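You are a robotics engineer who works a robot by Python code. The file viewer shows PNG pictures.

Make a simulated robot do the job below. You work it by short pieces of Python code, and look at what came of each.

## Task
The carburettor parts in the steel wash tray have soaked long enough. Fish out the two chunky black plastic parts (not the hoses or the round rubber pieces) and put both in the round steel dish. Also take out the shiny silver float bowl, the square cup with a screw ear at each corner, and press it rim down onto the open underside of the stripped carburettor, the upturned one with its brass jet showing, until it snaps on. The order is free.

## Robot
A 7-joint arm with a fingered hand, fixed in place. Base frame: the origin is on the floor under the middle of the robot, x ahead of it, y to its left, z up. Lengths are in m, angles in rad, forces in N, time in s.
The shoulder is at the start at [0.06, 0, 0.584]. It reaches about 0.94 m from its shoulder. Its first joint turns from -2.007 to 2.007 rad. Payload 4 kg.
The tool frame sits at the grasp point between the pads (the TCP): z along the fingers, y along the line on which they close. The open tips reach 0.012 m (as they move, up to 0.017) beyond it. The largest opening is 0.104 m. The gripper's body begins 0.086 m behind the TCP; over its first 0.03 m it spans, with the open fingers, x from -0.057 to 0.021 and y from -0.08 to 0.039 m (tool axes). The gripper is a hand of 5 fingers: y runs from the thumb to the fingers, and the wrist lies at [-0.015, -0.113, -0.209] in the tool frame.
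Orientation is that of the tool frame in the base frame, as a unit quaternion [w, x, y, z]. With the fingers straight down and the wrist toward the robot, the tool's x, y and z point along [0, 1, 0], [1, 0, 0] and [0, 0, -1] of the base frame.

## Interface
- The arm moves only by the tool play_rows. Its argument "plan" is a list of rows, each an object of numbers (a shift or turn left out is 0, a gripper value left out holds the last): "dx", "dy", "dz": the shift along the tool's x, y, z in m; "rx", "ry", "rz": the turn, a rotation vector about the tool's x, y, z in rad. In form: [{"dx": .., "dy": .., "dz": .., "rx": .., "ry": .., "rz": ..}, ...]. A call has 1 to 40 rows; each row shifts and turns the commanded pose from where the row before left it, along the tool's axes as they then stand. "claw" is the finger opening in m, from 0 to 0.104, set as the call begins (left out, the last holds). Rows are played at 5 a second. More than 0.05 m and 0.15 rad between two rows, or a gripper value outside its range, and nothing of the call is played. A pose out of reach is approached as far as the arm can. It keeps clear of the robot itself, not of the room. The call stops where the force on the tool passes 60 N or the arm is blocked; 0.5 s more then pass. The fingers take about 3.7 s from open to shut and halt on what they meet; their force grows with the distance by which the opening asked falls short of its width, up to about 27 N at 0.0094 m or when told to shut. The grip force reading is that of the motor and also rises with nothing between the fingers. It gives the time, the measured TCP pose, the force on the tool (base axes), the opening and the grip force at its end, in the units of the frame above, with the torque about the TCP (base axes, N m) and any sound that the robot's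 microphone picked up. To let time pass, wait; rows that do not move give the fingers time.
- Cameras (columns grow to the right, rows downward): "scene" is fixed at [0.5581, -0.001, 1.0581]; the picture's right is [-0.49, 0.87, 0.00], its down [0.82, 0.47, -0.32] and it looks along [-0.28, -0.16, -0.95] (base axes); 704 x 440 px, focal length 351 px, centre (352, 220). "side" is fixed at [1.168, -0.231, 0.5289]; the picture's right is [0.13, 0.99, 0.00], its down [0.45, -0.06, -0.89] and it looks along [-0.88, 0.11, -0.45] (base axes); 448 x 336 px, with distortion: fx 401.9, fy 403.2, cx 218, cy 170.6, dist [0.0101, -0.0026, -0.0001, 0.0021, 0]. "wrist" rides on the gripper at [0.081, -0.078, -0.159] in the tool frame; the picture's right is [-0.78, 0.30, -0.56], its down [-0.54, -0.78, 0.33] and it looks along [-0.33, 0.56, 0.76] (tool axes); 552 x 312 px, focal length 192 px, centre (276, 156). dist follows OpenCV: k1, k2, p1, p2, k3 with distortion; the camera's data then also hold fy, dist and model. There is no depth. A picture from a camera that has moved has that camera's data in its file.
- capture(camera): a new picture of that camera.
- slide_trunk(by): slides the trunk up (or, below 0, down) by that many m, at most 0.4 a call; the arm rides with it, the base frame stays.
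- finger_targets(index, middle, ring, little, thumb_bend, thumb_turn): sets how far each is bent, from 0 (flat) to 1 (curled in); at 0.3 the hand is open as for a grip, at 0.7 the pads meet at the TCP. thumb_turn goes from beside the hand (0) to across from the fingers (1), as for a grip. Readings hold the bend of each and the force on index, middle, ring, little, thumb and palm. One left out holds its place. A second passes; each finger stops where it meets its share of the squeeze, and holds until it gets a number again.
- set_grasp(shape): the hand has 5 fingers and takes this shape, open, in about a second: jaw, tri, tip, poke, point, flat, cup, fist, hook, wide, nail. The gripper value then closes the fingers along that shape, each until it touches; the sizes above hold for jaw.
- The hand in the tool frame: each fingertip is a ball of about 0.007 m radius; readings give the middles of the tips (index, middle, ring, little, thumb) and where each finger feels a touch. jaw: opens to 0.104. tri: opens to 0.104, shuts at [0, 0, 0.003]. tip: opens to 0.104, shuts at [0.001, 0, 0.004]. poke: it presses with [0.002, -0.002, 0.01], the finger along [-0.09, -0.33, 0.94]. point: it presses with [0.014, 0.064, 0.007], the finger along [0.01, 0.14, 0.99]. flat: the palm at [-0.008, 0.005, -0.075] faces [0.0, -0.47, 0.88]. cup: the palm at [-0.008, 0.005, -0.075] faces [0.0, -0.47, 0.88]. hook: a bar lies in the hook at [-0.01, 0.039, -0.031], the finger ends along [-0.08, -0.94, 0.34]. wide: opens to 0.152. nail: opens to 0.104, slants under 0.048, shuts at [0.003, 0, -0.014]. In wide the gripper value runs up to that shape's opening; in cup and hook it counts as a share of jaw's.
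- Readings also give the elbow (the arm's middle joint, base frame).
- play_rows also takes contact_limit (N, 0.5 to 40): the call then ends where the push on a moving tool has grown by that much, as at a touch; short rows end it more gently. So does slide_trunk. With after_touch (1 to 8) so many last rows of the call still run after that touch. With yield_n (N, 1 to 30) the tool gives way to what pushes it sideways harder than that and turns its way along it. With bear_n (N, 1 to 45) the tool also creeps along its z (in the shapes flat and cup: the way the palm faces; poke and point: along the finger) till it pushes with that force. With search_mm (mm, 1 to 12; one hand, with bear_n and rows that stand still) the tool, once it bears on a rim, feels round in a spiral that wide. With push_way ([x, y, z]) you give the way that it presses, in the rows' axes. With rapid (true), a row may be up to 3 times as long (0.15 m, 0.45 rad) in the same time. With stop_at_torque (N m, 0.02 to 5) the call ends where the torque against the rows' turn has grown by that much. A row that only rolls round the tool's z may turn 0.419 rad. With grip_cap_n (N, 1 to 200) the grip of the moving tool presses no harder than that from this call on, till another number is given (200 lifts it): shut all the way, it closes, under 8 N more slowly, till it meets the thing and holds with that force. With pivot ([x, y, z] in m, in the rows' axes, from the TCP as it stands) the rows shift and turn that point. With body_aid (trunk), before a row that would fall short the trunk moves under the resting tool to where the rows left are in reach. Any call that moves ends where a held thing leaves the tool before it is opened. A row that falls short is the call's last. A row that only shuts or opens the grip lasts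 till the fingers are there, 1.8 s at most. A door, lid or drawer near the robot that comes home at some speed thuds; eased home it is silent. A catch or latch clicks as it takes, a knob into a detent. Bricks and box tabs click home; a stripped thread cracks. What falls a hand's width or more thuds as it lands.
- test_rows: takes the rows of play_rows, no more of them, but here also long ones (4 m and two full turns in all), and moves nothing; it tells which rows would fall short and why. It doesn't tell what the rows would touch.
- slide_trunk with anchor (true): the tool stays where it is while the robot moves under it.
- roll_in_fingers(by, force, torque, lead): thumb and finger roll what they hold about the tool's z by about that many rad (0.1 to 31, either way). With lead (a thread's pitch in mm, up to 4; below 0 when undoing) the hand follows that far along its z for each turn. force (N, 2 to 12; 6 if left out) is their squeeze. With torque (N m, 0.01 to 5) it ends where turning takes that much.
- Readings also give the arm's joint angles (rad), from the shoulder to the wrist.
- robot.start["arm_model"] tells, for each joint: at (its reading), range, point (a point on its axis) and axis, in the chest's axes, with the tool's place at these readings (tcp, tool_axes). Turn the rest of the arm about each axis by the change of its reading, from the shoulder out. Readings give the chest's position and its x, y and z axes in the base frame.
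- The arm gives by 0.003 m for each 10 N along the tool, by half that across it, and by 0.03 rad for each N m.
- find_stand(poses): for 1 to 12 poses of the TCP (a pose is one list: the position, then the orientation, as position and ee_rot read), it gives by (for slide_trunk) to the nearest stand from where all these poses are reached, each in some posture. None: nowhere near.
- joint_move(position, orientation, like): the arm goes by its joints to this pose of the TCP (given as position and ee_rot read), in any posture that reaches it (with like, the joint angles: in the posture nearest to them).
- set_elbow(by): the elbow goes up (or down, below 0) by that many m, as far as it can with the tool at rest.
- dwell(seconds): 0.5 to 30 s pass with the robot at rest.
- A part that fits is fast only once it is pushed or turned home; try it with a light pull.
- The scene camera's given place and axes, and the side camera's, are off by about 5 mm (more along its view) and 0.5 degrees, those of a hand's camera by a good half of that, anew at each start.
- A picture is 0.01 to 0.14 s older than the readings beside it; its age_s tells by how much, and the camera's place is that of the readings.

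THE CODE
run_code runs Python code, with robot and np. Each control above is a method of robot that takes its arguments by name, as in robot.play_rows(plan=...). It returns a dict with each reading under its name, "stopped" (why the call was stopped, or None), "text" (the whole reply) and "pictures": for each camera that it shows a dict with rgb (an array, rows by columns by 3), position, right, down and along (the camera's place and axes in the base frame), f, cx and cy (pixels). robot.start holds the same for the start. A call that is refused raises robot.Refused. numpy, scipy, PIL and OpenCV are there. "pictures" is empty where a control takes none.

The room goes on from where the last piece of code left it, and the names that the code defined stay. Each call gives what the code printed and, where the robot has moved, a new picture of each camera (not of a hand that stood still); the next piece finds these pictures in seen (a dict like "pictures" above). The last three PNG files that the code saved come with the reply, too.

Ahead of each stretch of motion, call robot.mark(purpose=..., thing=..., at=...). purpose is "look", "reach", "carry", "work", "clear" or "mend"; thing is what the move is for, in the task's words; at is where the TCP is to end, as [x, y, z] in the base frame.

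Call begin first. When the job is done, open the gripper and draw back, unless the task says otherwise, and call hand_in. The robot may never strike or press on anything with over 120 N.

Request:
begin()

```text
The code runs in /workdir/runs/start0.
time: 0.0
position: [0.4378, 0.149, 0.2966]
ee_rot: [-0.001, 0.707, 0.707, -0.001]
contact_force: [0.2, -0.5, -0.8]
torque: [0.0, 0.02, -0.01]
width: 0.1039
grasp_force: 0.0
shape: jaw
bend: [0.3, 0.3, 0.3, 0.3, 0.3, 0.97]
finger forces: [0.0, 0.1, 0.0, 0.1, 0.1, 0.0]
fingertips: [[0.0062, 0.0579, 0.0038], [-0.0106, 0.0588, 0.0046], [-0.0281, 0.0589, 0.0001], [-0.0432, 0.0565, -0.0191], [0.0002, -0.0593, 0.0021]]
joint angles: [-0.649, 0.716, -0.192, 2.239, 0.483, -0.415, 0.037]
elbow: [0.2451, 0.1403, 0.8488]
trunk travel left (down, up): [-0.164, 0.826]
chest position: [0.0005, 0.0011, 0.5836]
chest axes: [[1.0, 0.0004, -0.0012], [-0.0004, 1.0, -0.0013], [0.0012, 0.0013, 1.0]]
at 0 s; pictures: scene, wrist, side
```

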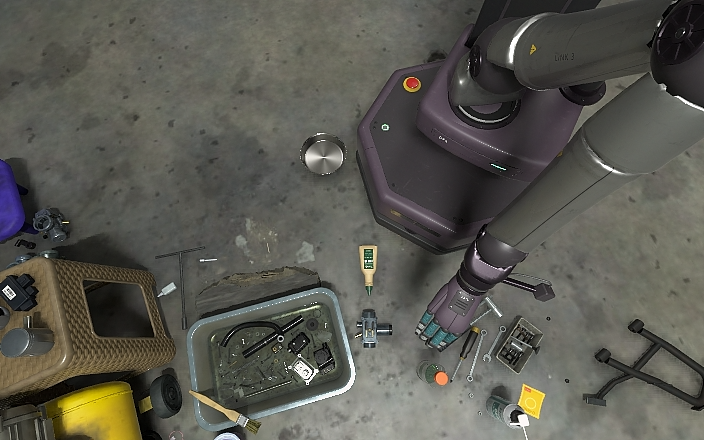

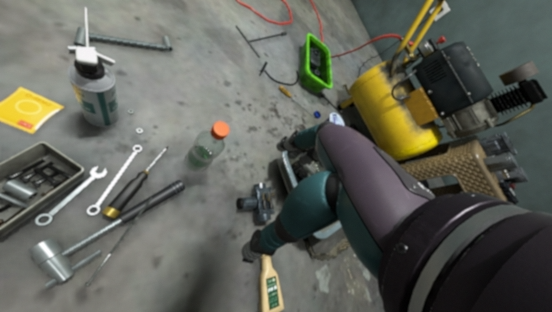

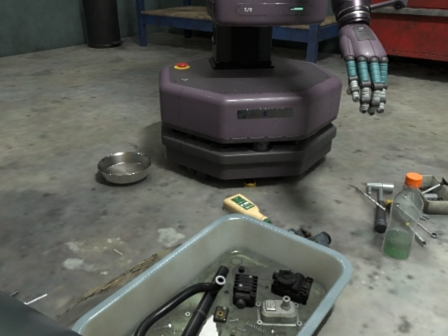

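```python
import cv2, json
from PIL import Image
S=robot.start
print(S.keys())
for k,v in S['pictures'].items():
    print(k,{a:(b if a!='rgb' else b.shape) for a,b in v.items()})
print(S['arm_model'])
def crop(p,box,s,name):
    im=p['rgb'] if isinstance(p,dict) else p
    x0,y0,x1,y1=box
    c=cv2.resize(im[y0:y1,x0:x1],None,fx=s,fy=s,interpolation=cv2.INTER_CUBIC)
    Image.fromarray(c).save(name)
crop(S['pictures']['scene'],(240,280,420,410),7,'a.png')
crop(S['pictures']['side'],(180,200,370,336),6,'b.png')
crop(S['pictures']['wrist'],(200,130,340,260),7,'c.png')
```

```text
dict_keys(['stopped', 'text', 'time', 'position', 'ee_rot', 'contact_force', 'torque', 'width', 'grasp_force', 'shape', 'bend', 'finger forces', 'fingertips', 'joint angles', 'elbow', 'trunk travel left (down, up)', 'chest position', 'chest axes', 'pictures', 'arm_model'])
scene {'position': array([ 5.5810e-01, -1.0000e-03,  1.0581e+00]), 'right': array([-0.4937,  0.8696,  0.    ]), 'down': array([ 0.8234,  0.4674, -0.3218]), 'along': array([-0.2799, -0.1589, -0.9468]), 'f': 351.2, 'cx': 352.0, 'cy': 220.0, 'age_s': 0.032, 'rgb': (440, 704, 3)}
wrist {'position': array([0.3595, 0.2296, 0.4572]), 'right': array([ 0.2973, -0.7751,  0.5575]), 'down': array([-0.7774, -0.5355, -0.3299]), 'along': array([ 0.5543, -0.3354, -0.7618]), 'f': 191.5, 'cx': 276.0, 'cy': 156.0, 'age_s': 0.041, 'rgb': (312, 552, 3)}
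side {'position': array([ 1.168 , -0.231 ,  0.5289]), 'right': array([0.1254, 0.9921, 0.    ]), 'down': array([ 0.4504, -0.0569, -0.891 ]), 'along': array([-0.884 ,  0.1117, -0.454 ]), 'f': 401.9, 'cx': 218.0, 'cy': 170.6, 'fy': 403.2, 'dist': array([ 0.0101, -0.0026, -0.0001,  0.0021,  0.    ]), 'model': 'radial', 'age_s': 0.036, 'rgb': (336, 448, 3)}
{'at': [-0.64961, 0.71646, -0.19216, 2.23926, 0.48415, -0.41469, 0.03665], 'range': [[-1.95477, 1.95477], [-0.31416, 2.70526], [-2.56563, 2.56563], [0.03491, 2.6529], [-2.86234, 2.86234], [-2.00713, 2.00713], [-3.00197, 3.00197]], 'point': [[0.0594, -0.0006, -0.0998], [0.0593, -0.0008, 0.0002], [0.1141, 0.0408, 0.0795], [0.242, 0.1379, 0.2645], [0.2678, 0.1365, 0.1556], [0.3227, 0.1334, -0.076], [0.3649, 0.1335, -0.1319]], 'axis': [[0.0012, 0.0013, -1.0], [-0.6049, 0.7963, 0.0003], [0.522, 0.3962, 0.7553], [-0.4789, 0.869, -0.1249], [0.2304, -0.0128, -0.973], [-0.0295, 0.9994, -0.0202], [0.6028, 0.0017, -0.7979]], 'slides': [False, False, False, False, False, False, False], 'tcp': [0.4364, 0.1488, -0.2851], 'tool_axes': [[-0.0003, 1.0, 0.0019], [1.0, 0.0003, 0.0012], [0.0012, 0.0019, -1.0]]}
at 0 s; pictures: a.png, b.png, c.png
```

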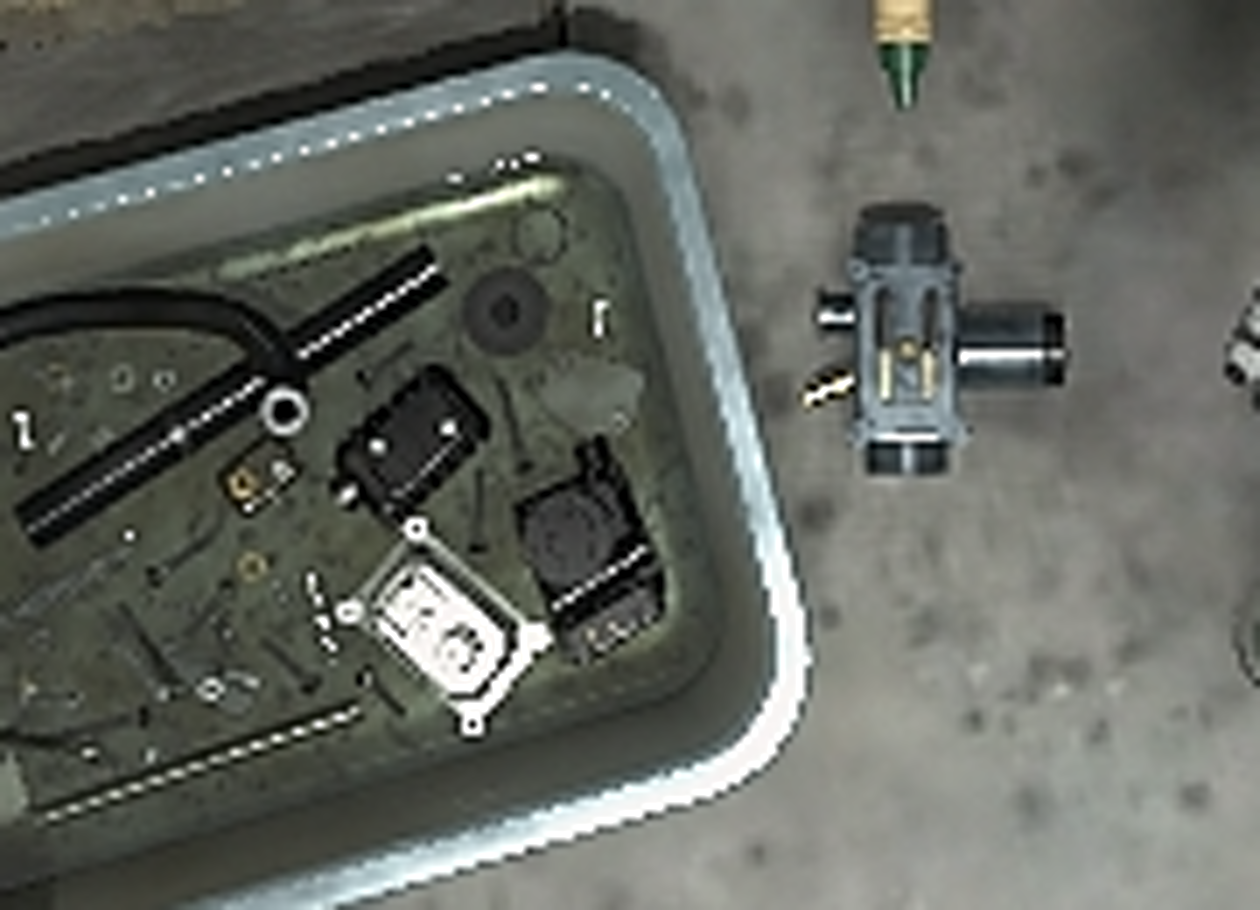

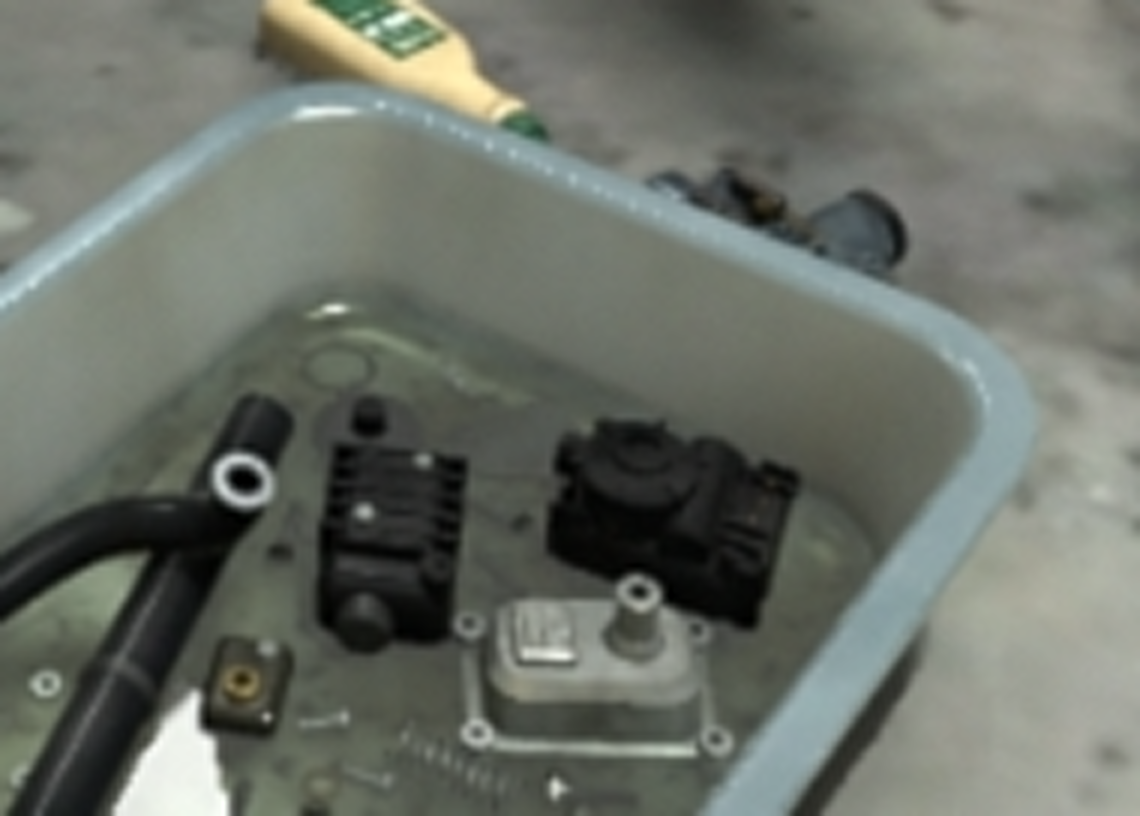

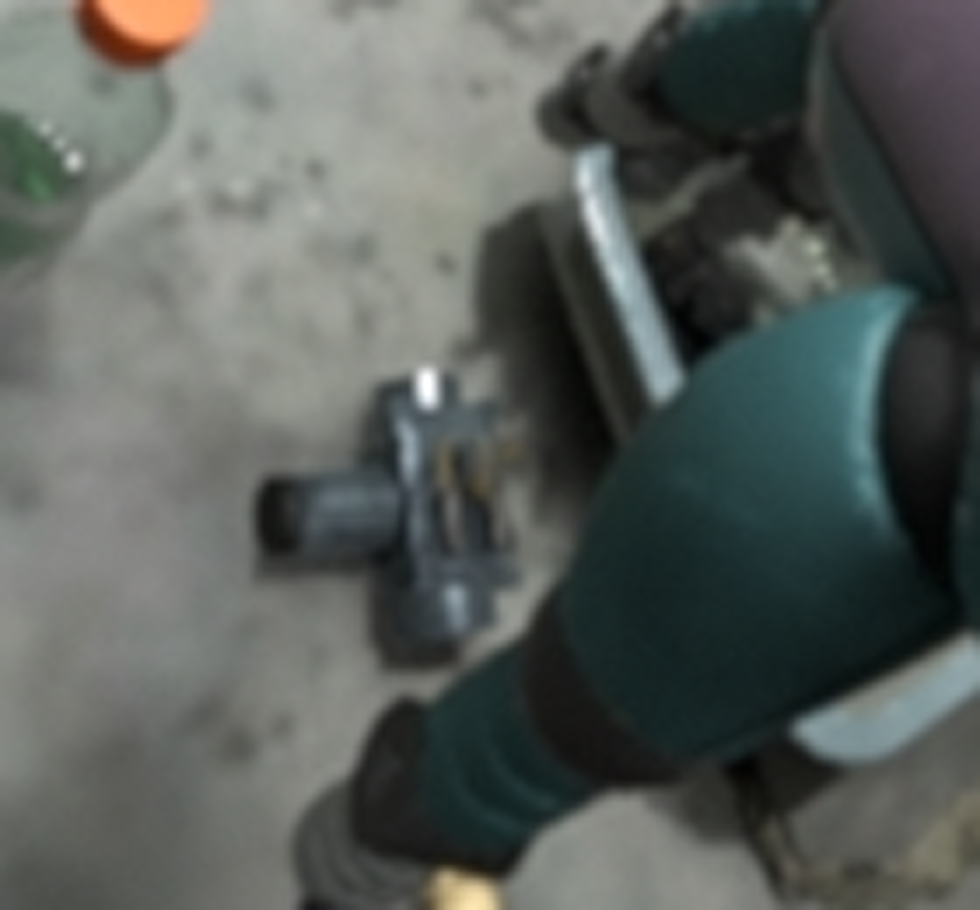

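```python
from scipy.spatial.transform import Rotation as Rot
def cap(cam,n=6):
    ims=[]
    for i in range(n):
        r=robot.capture(camera=cam); p=r['pictures'][cam]; ims.append(p['rgb'].astype(float))
    p=dict(p); p['rgb']=np.clip(np.mean(ims,0)+.5,0,255).astype(np.uint8); return p
def ray(p,u,v):
    x=(u-p['cx'])/p['f']; y=(v-p['cy'])/p.get('fy',p['f'])
    if 'dist' in p:
        K=np.array([[p['f'],0,p['cx']],[0,p['fy'],p['cy']],[0,0,1]])
        x,y=cv2.undistortPoints(np.array([[[u,v]]],float),K,np.array(p['dist']))[0,0]
    d=x*p['right']+y*p['down']+p['along']; return np.array(p['position']),d/np.linalg.norm(d)
def onz(p,u,v,z):
    o,d=ray(p,u,v); return o+d*(z-o[2])/d[2]
def proj(p,X):
    X=np.atleast_2d(np.array(X,float))-p['position']
    c=np.c_[X@p['right'],X@p['down'],X@p['along']]
    K=np.array([[p['f'],0,p['cx']],[0,p.get('fy',p['f']),p['cy']],[0,0,1]])
    return cv2.projectPoints(c,np.zeros(3),np.zeros(3),K,np.array(p.get('dist',np.zeros(5))))[0][:,0]
def tri(*obs):
    A=np.zeros((3,3));b=np.zeros(3);R=[]
    for p,u,v in obs:
        o,d=ray(p,u,v);M=np.eye(3)-np.outer(d,d);A+=M;b+=M@o;R.append((M,o))
    X=np.linalg.solve(A,b);return X.round(4),[round(float(np.linalg.norm(M@(X-o))),4) for M,o in R]
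sc0=cap('scene');sd0=cap('side');wr0=cap('wrist')
def crop(p,box,s,name,g=1.0,pts=None):
    im=p['rgb'] if isinstance(p,dict) else p
    x0,y0,x1,y1=box
    c=cv2.resize(im[y0:y1,x0:x1],None,fx=s,fy=s,interpolation=cv2.INTER_CUBIC)
    c=(255*(c/255.)**g).astype(np.uint8)
    if pts is not None:
        for u,v in proj(p,pts):
            cv2.circle(c,(int(round((u-x0)*s)),int(round((v-y0)*s))),3,(255,0,0),-1)
    Image.fromarray(c).save(name)
crop(sc0,(275,320,345,390),14,'a.png',0.6)
crop(sd0,(220,255,325,336),11,'b.png',0.6)
crop(sc0,(345,300,405,355),18,'c.png',0.8)
```

```text
at 0 s; pictures: a.png, b.png, c.png
```

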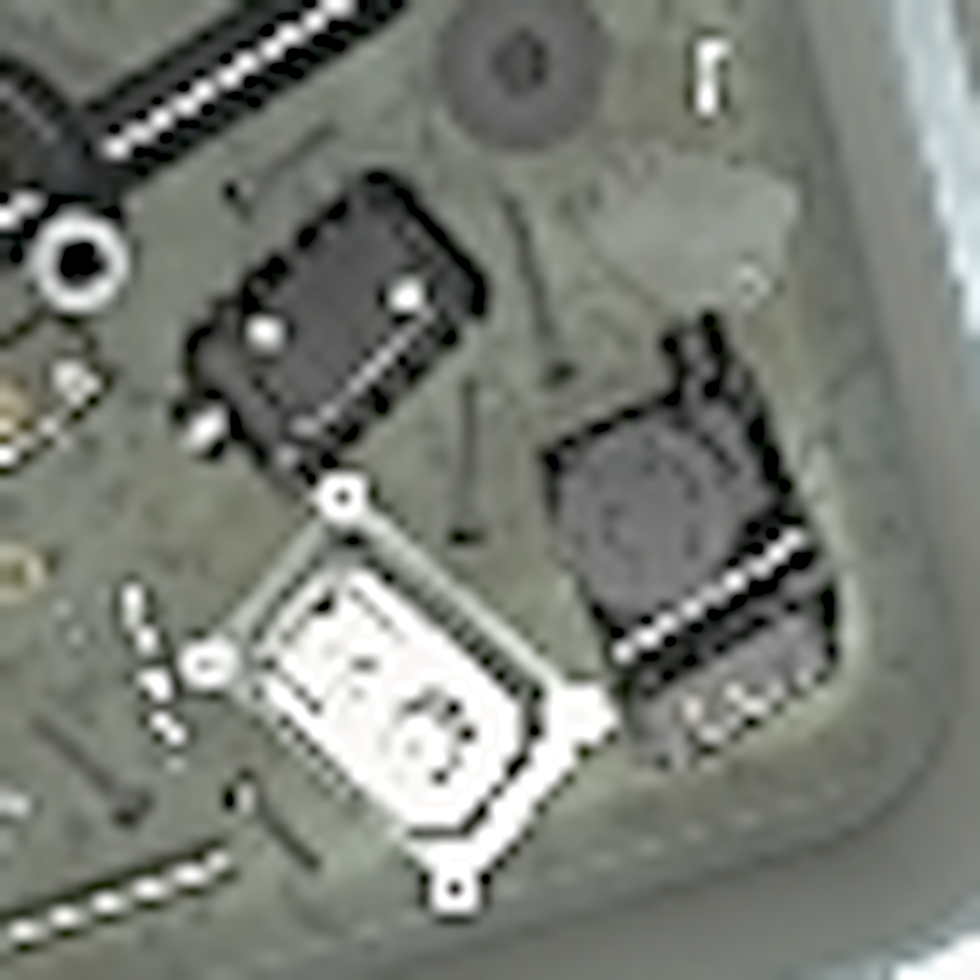

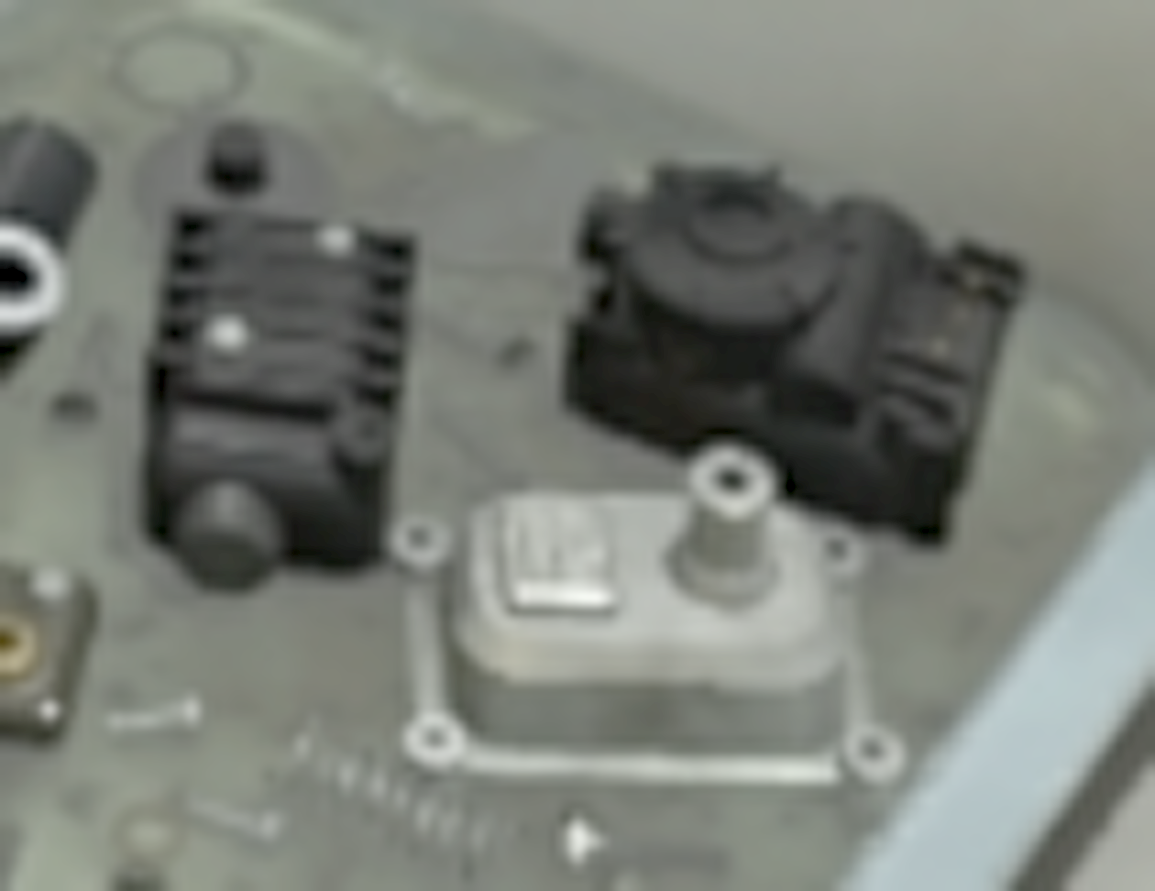

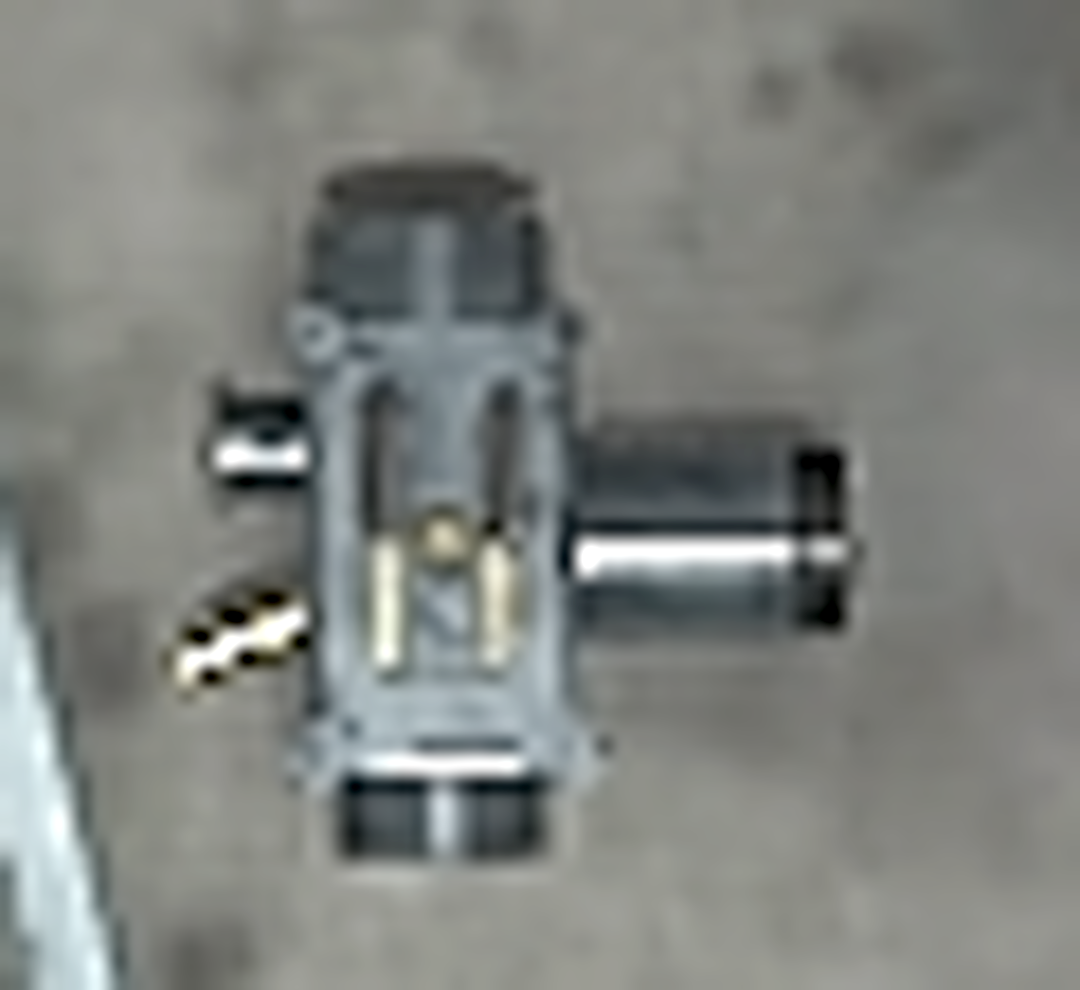

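```python
A=lambda x,y:(sc0,275+x/14,320+y/14)
B=lambda x,y:(sd0,220+x/11,255+y/11)
C=lambda x,y:(sc0,345+x/18,300+y/18)
pairs={'ear1':(A(342,496),B(420,541)),'ear2':(A(207,664),B(435,739)),'ear3':(A(455,888),B(873,751)),'ear4':(A(588,716),B(838,550)),
'screw1':(A(264,332),B(228,333)),'screw2':(A(405,296),B(336,238)),'hose':(A(78,260),B(8,278)),'oring':((sc0,240+540/7,280+235/7),B(181,69)),
'disc':(A(520,62),B(238,145)),'B_round':(A(650,525),B(735,215)),'nip':(A(425,745),B(732,480)),'brass':(A(2,410),B(5,643))}
for k,v in pairs.items(): print(k,tri(*v))
W=lambda x,y:(wr0,200+x/7,130+y/7)
print('cap',tri((sc0,441.5,378.5),(wr0,219.7,129),(sd0,413.5,177)))
for z in (0.03,0.04,0.05):
    print(z,[onz(*C(*q),z).round(4) for q in [(316,332),(562,328),(578,757),(325,762),(442,537)]])
crop(sc0,(170,270,400,440),5,'a.png',0.8)
crop(wr0,(225,170,295,240),14,'c.png',0.7)
crop(sd0,(270,215,350,260),14,'b.png',0.6)
```

```text
ear1 (array([ 0.6683, -0.103 ,  0.0128]), [0.0044, 0.0044])
ear2 (array([ 0.7074, -0.1094,  0.0136]), [0.0045, 0.0045])
ear3 (array([ 0.7177, -0.046 ,  0.0138]), [0.0044, 0.0044])
ear4 (array([ 0.6788, -0.0395,  0.0136]), [0.0046, 0.0046])
screw1 (array([ 0.6476, -0.1299,  0.039 ]), [0.0041, 0.0041])
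screw2 (array([ 0.6285, -0.1092,  0.0391]), [0.0044, 0.0044])
hose (array([ 0.6524, -0.1654,  0.0586]), [0.0042, 0.0042])
oring (array([ 0.5475, -0.1198,  0.0079]), [0.0041, 0.0041])
disc (array([ 0.5801, -0.1155,  0.0177]), [0.004, 0.004])
B_round (array([ 0.6399, -0.0463,  0.0468]), [0.0036, 0.0036])
nip (array([ 0.6944, -0.0628,  0.046 ]), [0.0041, 0.0041])
brass (array([ 0.687 , -0.1701,  0.0193]), [0.0038, 0.0038])
cap (array([0.5386, 0.2208, 0.1732]), [0.0081, 0.0061, 0.005])
0.03 [array([ 0.4947, -0.0027,  0.03  ]), array([0.4751, 0.0305, 0.03  ]), array([0.5299, 0.0628, 0.03  ]), array([0.5497, 0.0294, 0.03  ]), array([0.5119, 0.0292, 0.03  ])]
0.04 [array([ 0.4953, -0.0027,  0.04  ]), array([0.4759, 0.0302, 0.04  ]), array([0.5302, 0.0622, 0.04  ]), array([0.5498, 0.0291, 0.04  ]), array([0.5123, 0.0289, 0.04  ])]
0.05 [array([ 0.4959, -0.0027,  0.05  ]), array([0.4768, 0.0299, 0.05  ]), array([0.5304, 0.0616, 0.05  ]), array([0.5499, 0.0288, 0.05  ]), array([0.5128, 0.0286, 0.05  ])]
at 0 s; pictures: a.png, c.png, b.png
```

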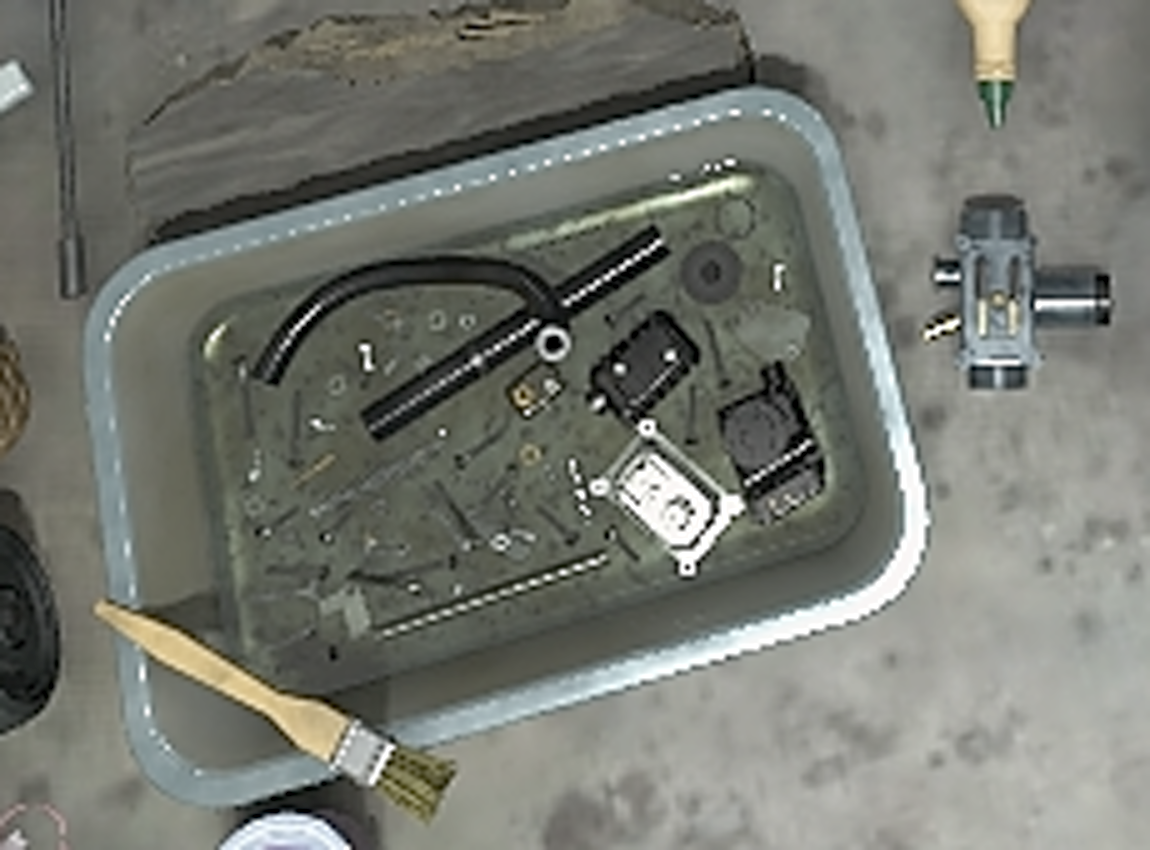

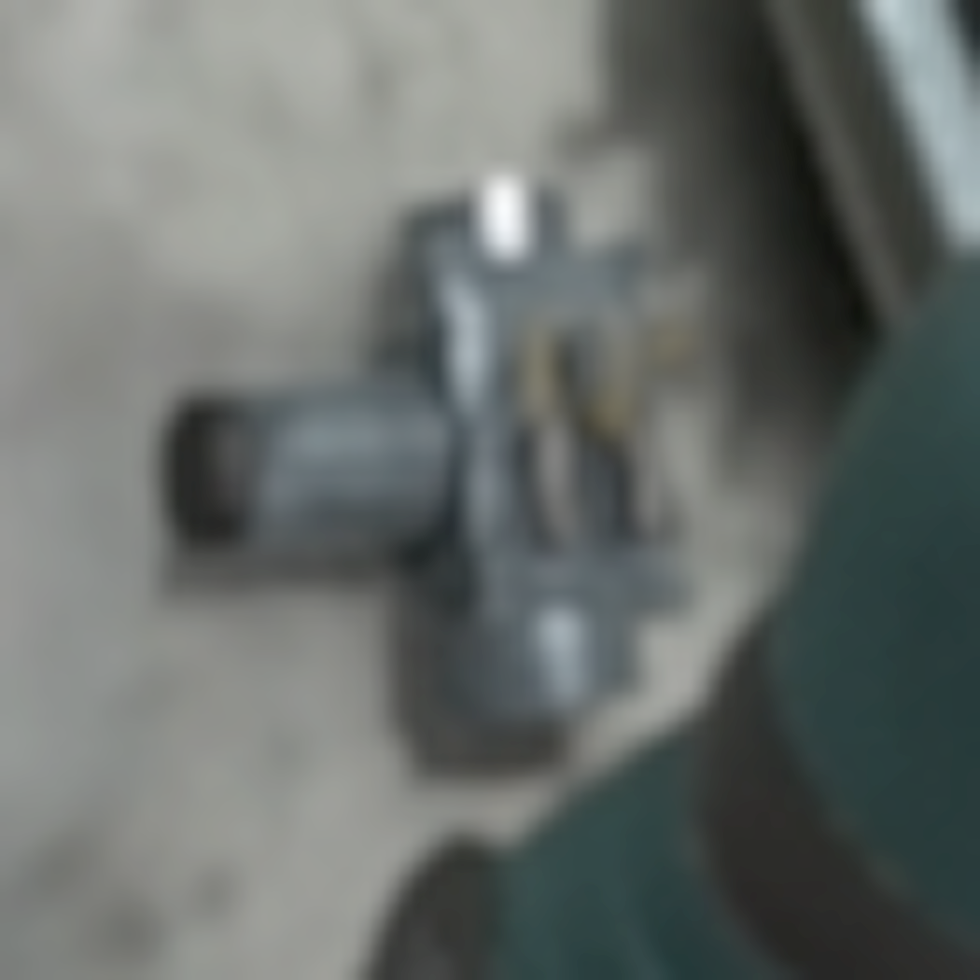

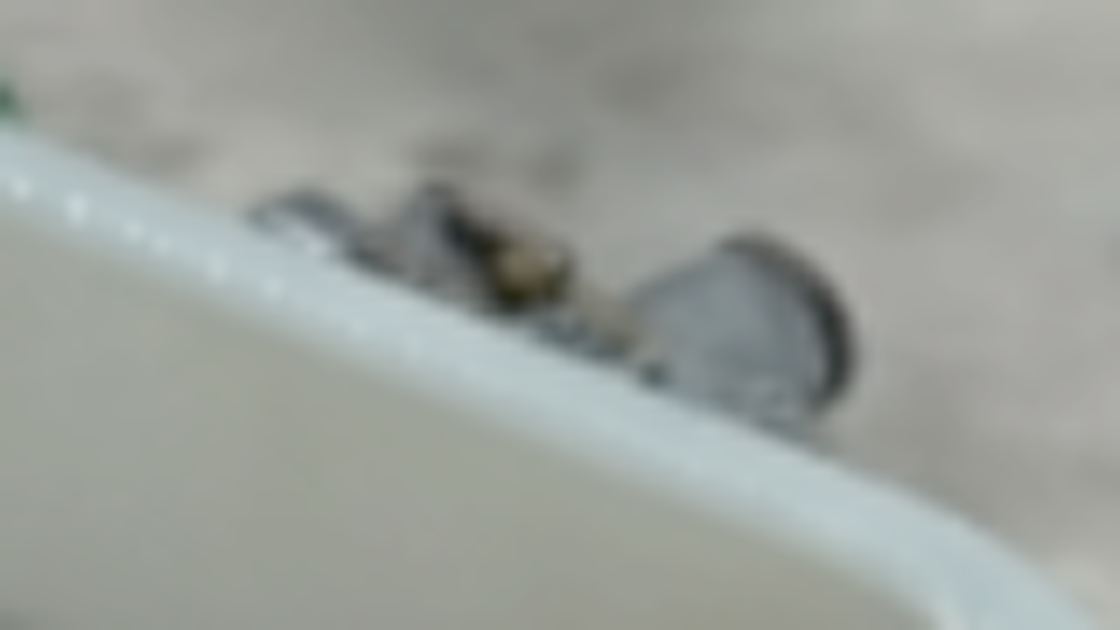

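```python
def ortho(p,z,xr,yr,res=0.0005,g=0.7,grid=0.02):
    xs=np.arange(xr[1],xr[0],-res); ys=np.arange(yr[1],yr[0],-res)
    X,Y=np.meshgrid(xs,ys,indexing='ij')
    P=np.c_[X.ravel(),Y.ravel(),np.full(X.size,z)]-p['position']
    x=(P@p['right'])/(P@p['along']); y=(P@p['down'])/(P@p['along'])
    if 'dist' in p:
        k1,k2,p1,p2,k3=p['dist'];r2=x*x+y*y;k=1+k1*r2+k2*r2*r2
        x,y=x*k+2*p1*x*y+p2*(r2+2*x*x),y*k+p1*(r2+2*y*y)+2*p2*x*y
    u=(x*p['f']+p['cx']-.5).reshape(X.shape).astype(np.float32);v=(y*p.get('fy',p['f'])+p['cy']-.5).reshape(X.shape).astype(np.float32)
    im=cv2.remap(p['rgb'],u,v,cv2.INTER_CUBIC); im=(255*(im/255.)**g).astype(np.uint8)
    if grid:
        for x in np.arange(np.ceil(xr[0]/grid)*grid,xr[1],grid):
            r=int(round((xr[1]-x)/res)); cv2.putText(im,'%.2f'%x,(0,r),0,0.4,(255,255,0),1)
            for y in np.arange(np.ceil(yr[0]/grid)*grid,yr[1],grid):
                c=int(round((yr[1]-y)/res)); cv2.circle(im,(c,r),1,(255,0,0),-1); cv2.putText(im,'%.2f'%y,(c-15,12),0,0.35,(255,255,0),1)
    return im
Image.fromarray(np.hstack([ortho(sc0,0.1,(0.45,0.85),(-0.3,0.1),0.0006,grid=.05),ortho(sd0,0.1,(0.45,0.85),(-0.3,0.1),0.0006,grid=.05)])).save('a.png')
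def RR(r): q=r['ee_rot']; return Rot.from_quat([q[1],q[2],q[3],q[0]]).as_matrix()
def tips(r): return np.array(r['position'])+np.array(r['fingertips'])@RR(r).T
print(S['position'],S['ee_rot'])
crop(sc0,(400,280,490,365),10,'b.png',0.7,tips(S))
crop(sd0,(330,40,410,125),10,'c.png',0.7,tips(S))
print('dish',tri((sc0,324,153.5),(sd0,124,161.5)),onz(sc0,300,153.5,0.04),onz(sc0,348,153.5,0.04))
```

```text
[0.4378, 0.149, 0.2966] [-0.001, 0.707, 0.707, -0.001]
dish (array([ 0.096 , -0.3698,  0.0254]), [0.0004, 0.0004]) [ 0.14124568 -0.43330794  0.04      ] [ 0.06369746 -0.29671501  0.04      ]
at 0 s; pictures: a.png, b.png, c.png
```

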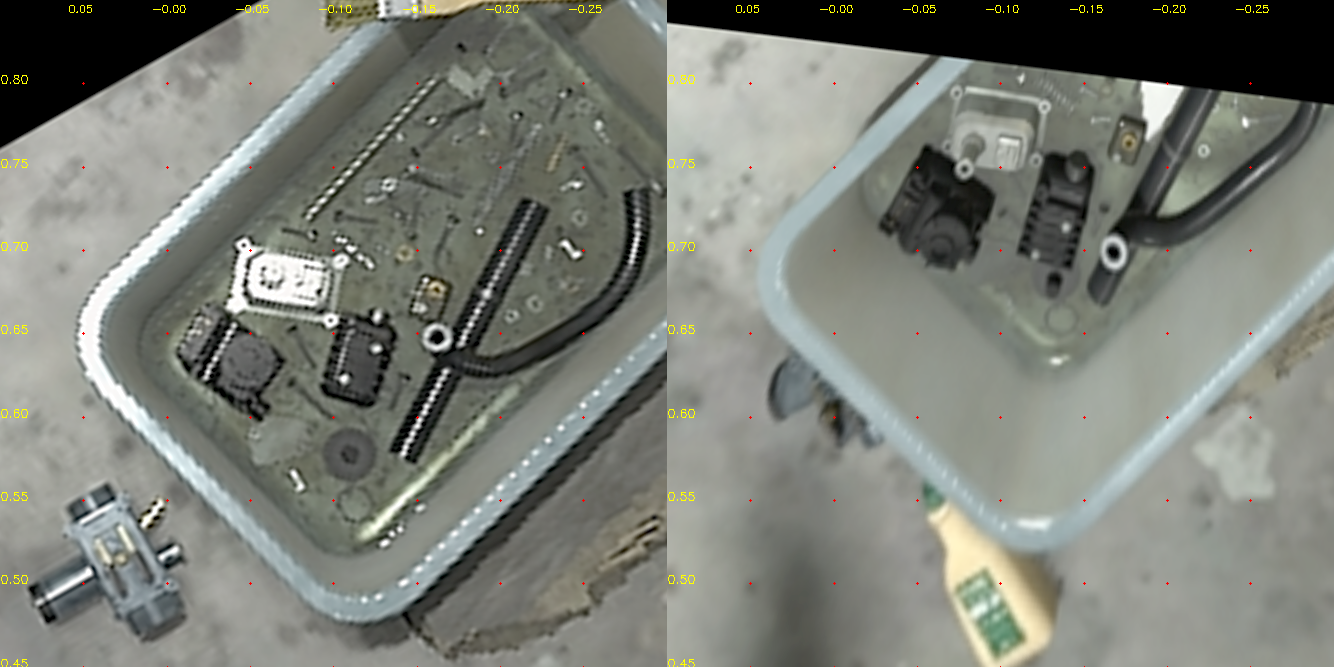

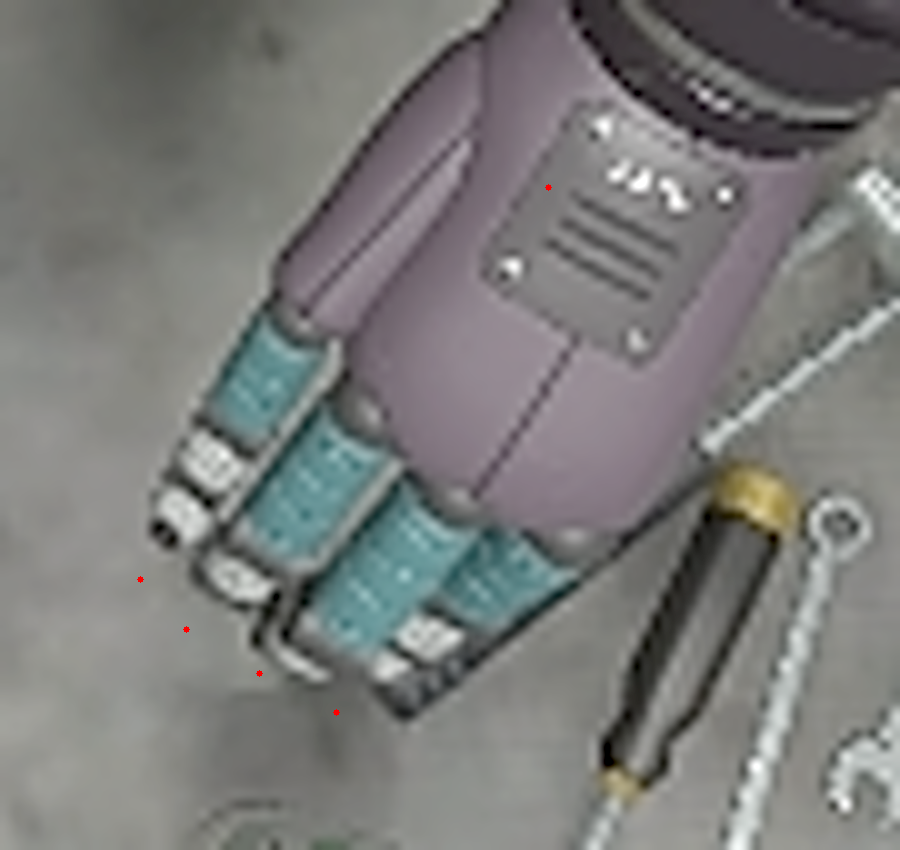

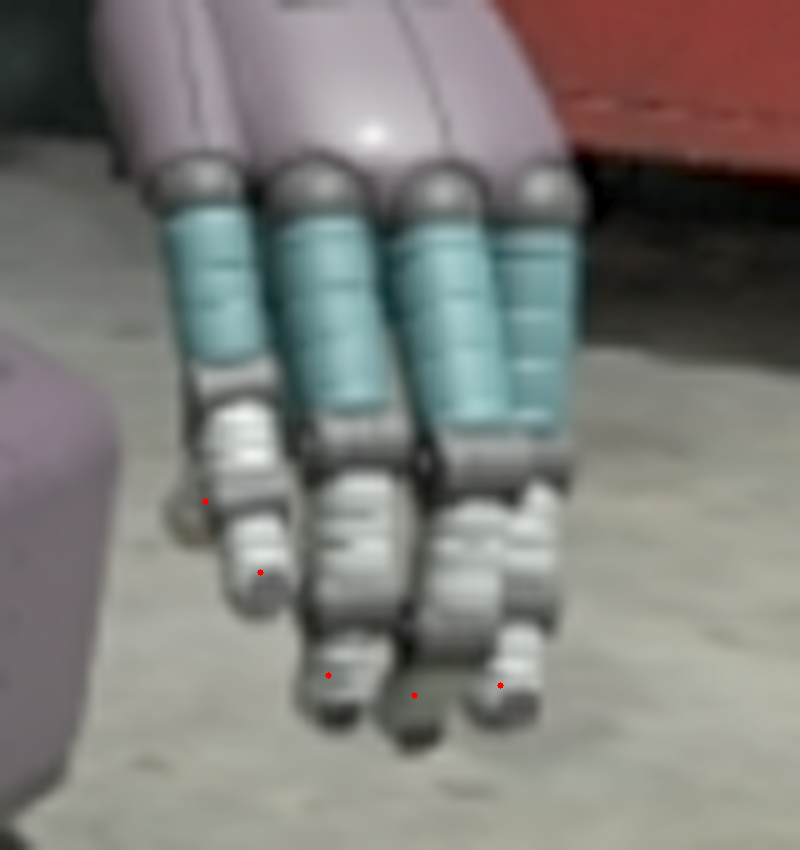

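```python
xr,yr=(0.2,0.9),(-0.5,0.5)
o1,o2,o3=[ortho(p,0,xr,yr,0.001,g=1,grid=0.1) for p in (sc0,sd0,wr0)]
Image.fromarray(o1).save('a.png');Image.fromarray(o2).save('b.png');Image.fromarray(o3).save('c.png')
```

```text
at 0 s; pictures: a.png, b.png, c.png
```

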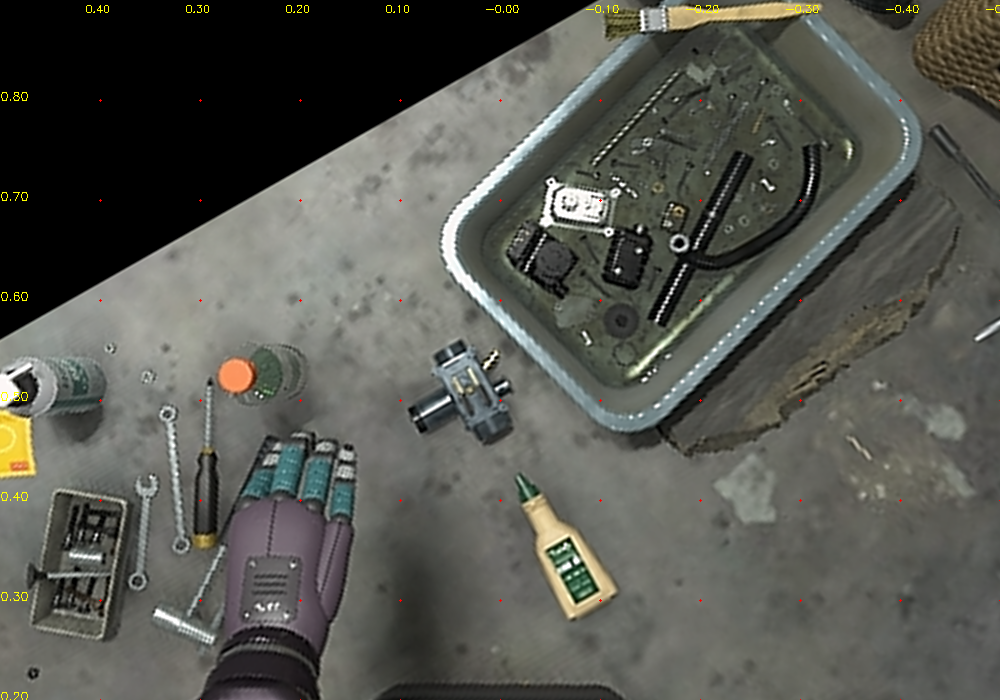

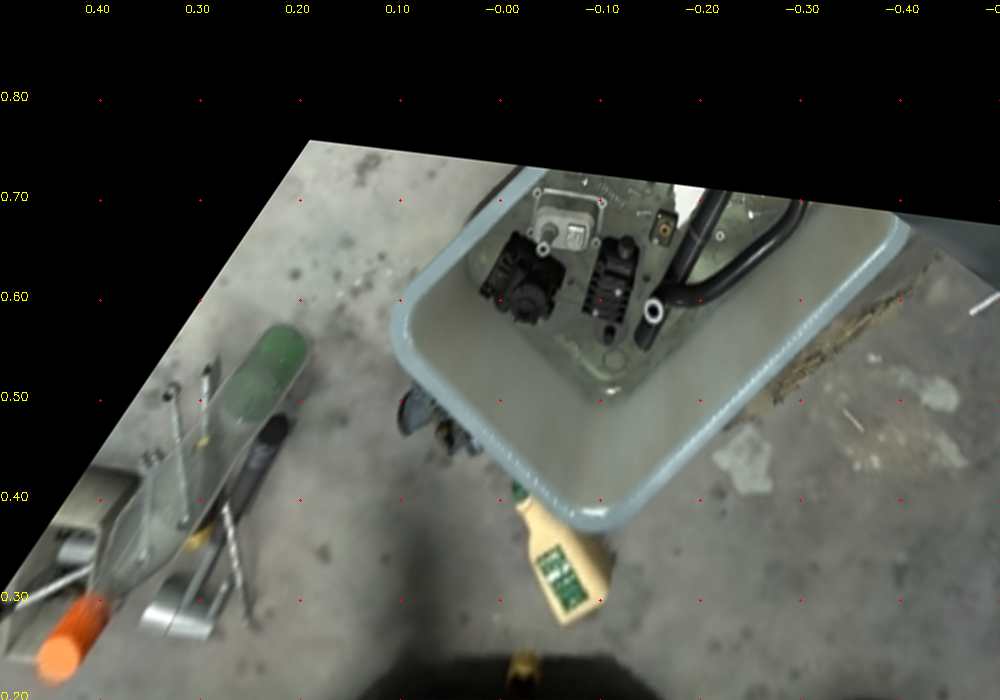

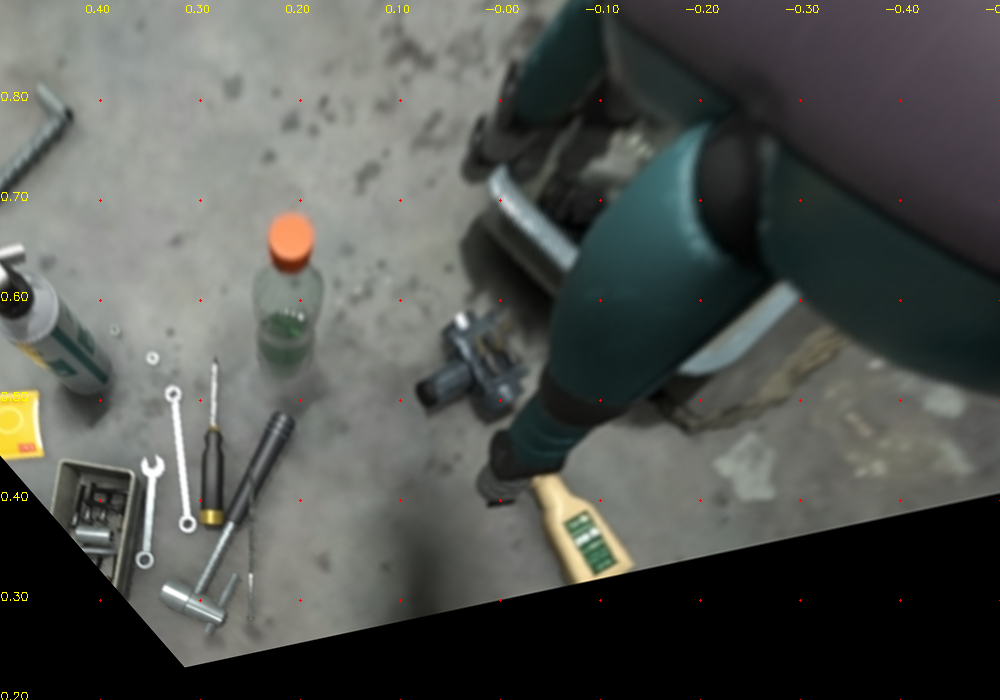

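```python
from scipy.optimize import least_squares
def hp(im,s1=1.5,s2=10):
    g=im.astype(np.float32).mean(2); return cv2.GaussianBlur(g,(0,0),s1)/(cv2.GaussianBlur(g,(0,0),s2)+5)
def floormatch(p,q,xr=(0.0,1.0),yr=(-0.7,0.6),res=0.0015,h=24,sr=22,th=0.72,z=0):
    oa,ob=ortho(p,z,xr,yr,res,1,0),ortho(q,z,xr,yr,res,1,0)
    a,b=hp(oa),hp(ob);out=[]
    def floorlike(o):
        o=o.astype(float); g=o.mean(2); return g.min()>35 and g.std()<22 and np.percentile(o.max(2)-o.min(2),98)<30
    for i in range(h+sr,a.shape[0]-h-sr,h):
        for j in range(h+sr,a.shape[1]-h-sr,h):
            if not floorlike(oa[i-h:i+h,j-h:j+h]): continue
            m=cv2.matchTemplate(b[i-h-sr:i+h+sr,j-h-sr:j+h+sr],a[i-h:i+h,j-h:j+h],cv2.TM_CCOEFF_NORMED)
            _,mx,_,(c,r)=cv2.minMaxLoc(m)
            if mx<th or min(c,r)==0 or max(c,r)==2*sr: continue
            if not floorlike(ob[i+r-sr-h:i+r-sr+h,j+c-sr-h:j+c-sr+h]): continue
            dr=0.5*(m[r-1,c]-m[r+1,c])/(m[r-1,c]-2*mx+m[r+1,c]);dc=0.5*(m[r,c-1]-m[r,c+1])/(m[r,c-1]-2*mx+m[r,c+1])
            P=np.array([xr[1]-i*res,yr[1]-j*res,z]);Q=P-np.array([r+dr-sr,c+dc-sr,0])*res
            out.append((proj(p,P)[0],proj(q,Q)[0],P,Q,mx))
    return out
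sc0['name']='scene';sd0['name']='side';wr0['name']='wrist'
FM=[]
for p,q in((sc0,sd0),(sc0,wr0),(sd0,wr0)):
    m=floormatch(p,q);print(len(m));FM+=[((p,*a),(q,*b)) for a,b,_,_,_ in m]
    for a in m[::max(1,len(m)//12)]: print(a[2][:2].round(2),((a[3]-a[2])[:2]*1000).round(1),round(a[4],2))
```

```text
84
[0.68 0.17] [21.3 -1.6] 0.87
[0.57 0.17] [24.  -1.7] 0.92
[ 0.5  -0.44] [27.9  6.3] 0.99
[ 0.46 -0.48] [28.2  6.4] 0.99
[ 0.43 -0.48] [28.7  6.6] 0.98
[ 0.39 -0.37] [29.  5.] 0.97
[0.36 0.06] [27.7 -4.9] 0.95
[ 0.36 -0.37] [30.4  5.1] 0.97
[0.32 0.06] [29.6 -5.5] 0.98
[ 0.32 -0.33] [31.2  4.4] 0.98
[0.28 0.1 ] [30.2 -4.9] 0.96
[ 0.28 -0.3 ] [31.4  3.9] 0.98
34
[0.72 0.1 ] [14.8 -0.4] 0.86
[0.64 0.13] [15.6 -1.2] 0.92
[0.61 0.1 ] [16.7 -0.8] 0.9
[0.57 0.31] [15.9 -4.3] 0.95
[0.57 0.1 ] [17.2 -1.9] 0.82
[0.5  0.13] [18.5 -1.6] 0.93
[ 0.46 -0.37] [22.5  1.4] 0.78
[0.43 0.1 ] [18.8 -1.8] 0.95
[ 0.43 -0.26] [21.4  1. ] 0.96
[ 0.43 -0.33] [22.6  1.5] 0.88
[ 0.43 -0.41] [22.7  1.5] 0.9
[ 0.43 -0.48] [24.5  3.1] 0.74
[0.39 0.06] [20.1 -1. ] 0.88
[ 0.39 -0.19] [21.8  1.4] 0.98
[ 0.39 -0.26] [22.6  1.1] 0.96
[0.36 0.1 ] [20.6 -4.9] 0.94
[0.32 0.1 ] [21.8 -6.7] 0.91
35
[0.68 0.13] [-7.7 -0.2] 0.98
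[0.64 0.13] [-7.6 -0.2] 0.94
[0.61 0.13] [-7.9 -0.3] 0.9
[0.53 0.13] [-7.5 -1.2] 0.79
[ 0.5  -0.33] [-4.8 -4.1] 0.81
[ 0.5  -0.41] [-5.5 -4.8] 0.79
[ 0.46 -0.3 ] [-5.6 -2.1] 0.91
[ 0.46 -0.37] [-5.7 -4.4] 0.88
[ 0.46 -0.44] [-6.3 -4.8] 0.96
[0.43 0.13] [-6.9 -1.7] 0.87
[ 0.43 -0.23] [-6.8 -1.5] 0.86
[ 0.43 -0.3 ] [-6. -2.] 0.9
[0.39 0.17] [-7.5  1.4] 0.89
[0.39 0.1 ] [-7.5 -0.6] 0.94
[0.36 0.21] [-8.6 -0.4] 0.95
[0.36 0.13] [-8.5 -0. ] 0.95
[0.36 0.06] [-4.7 -2.3] 0.95
[0.32 0.06] [26.4 -2.3] 0.79
at 0 s; pictures: none, as the robot has not moved
```

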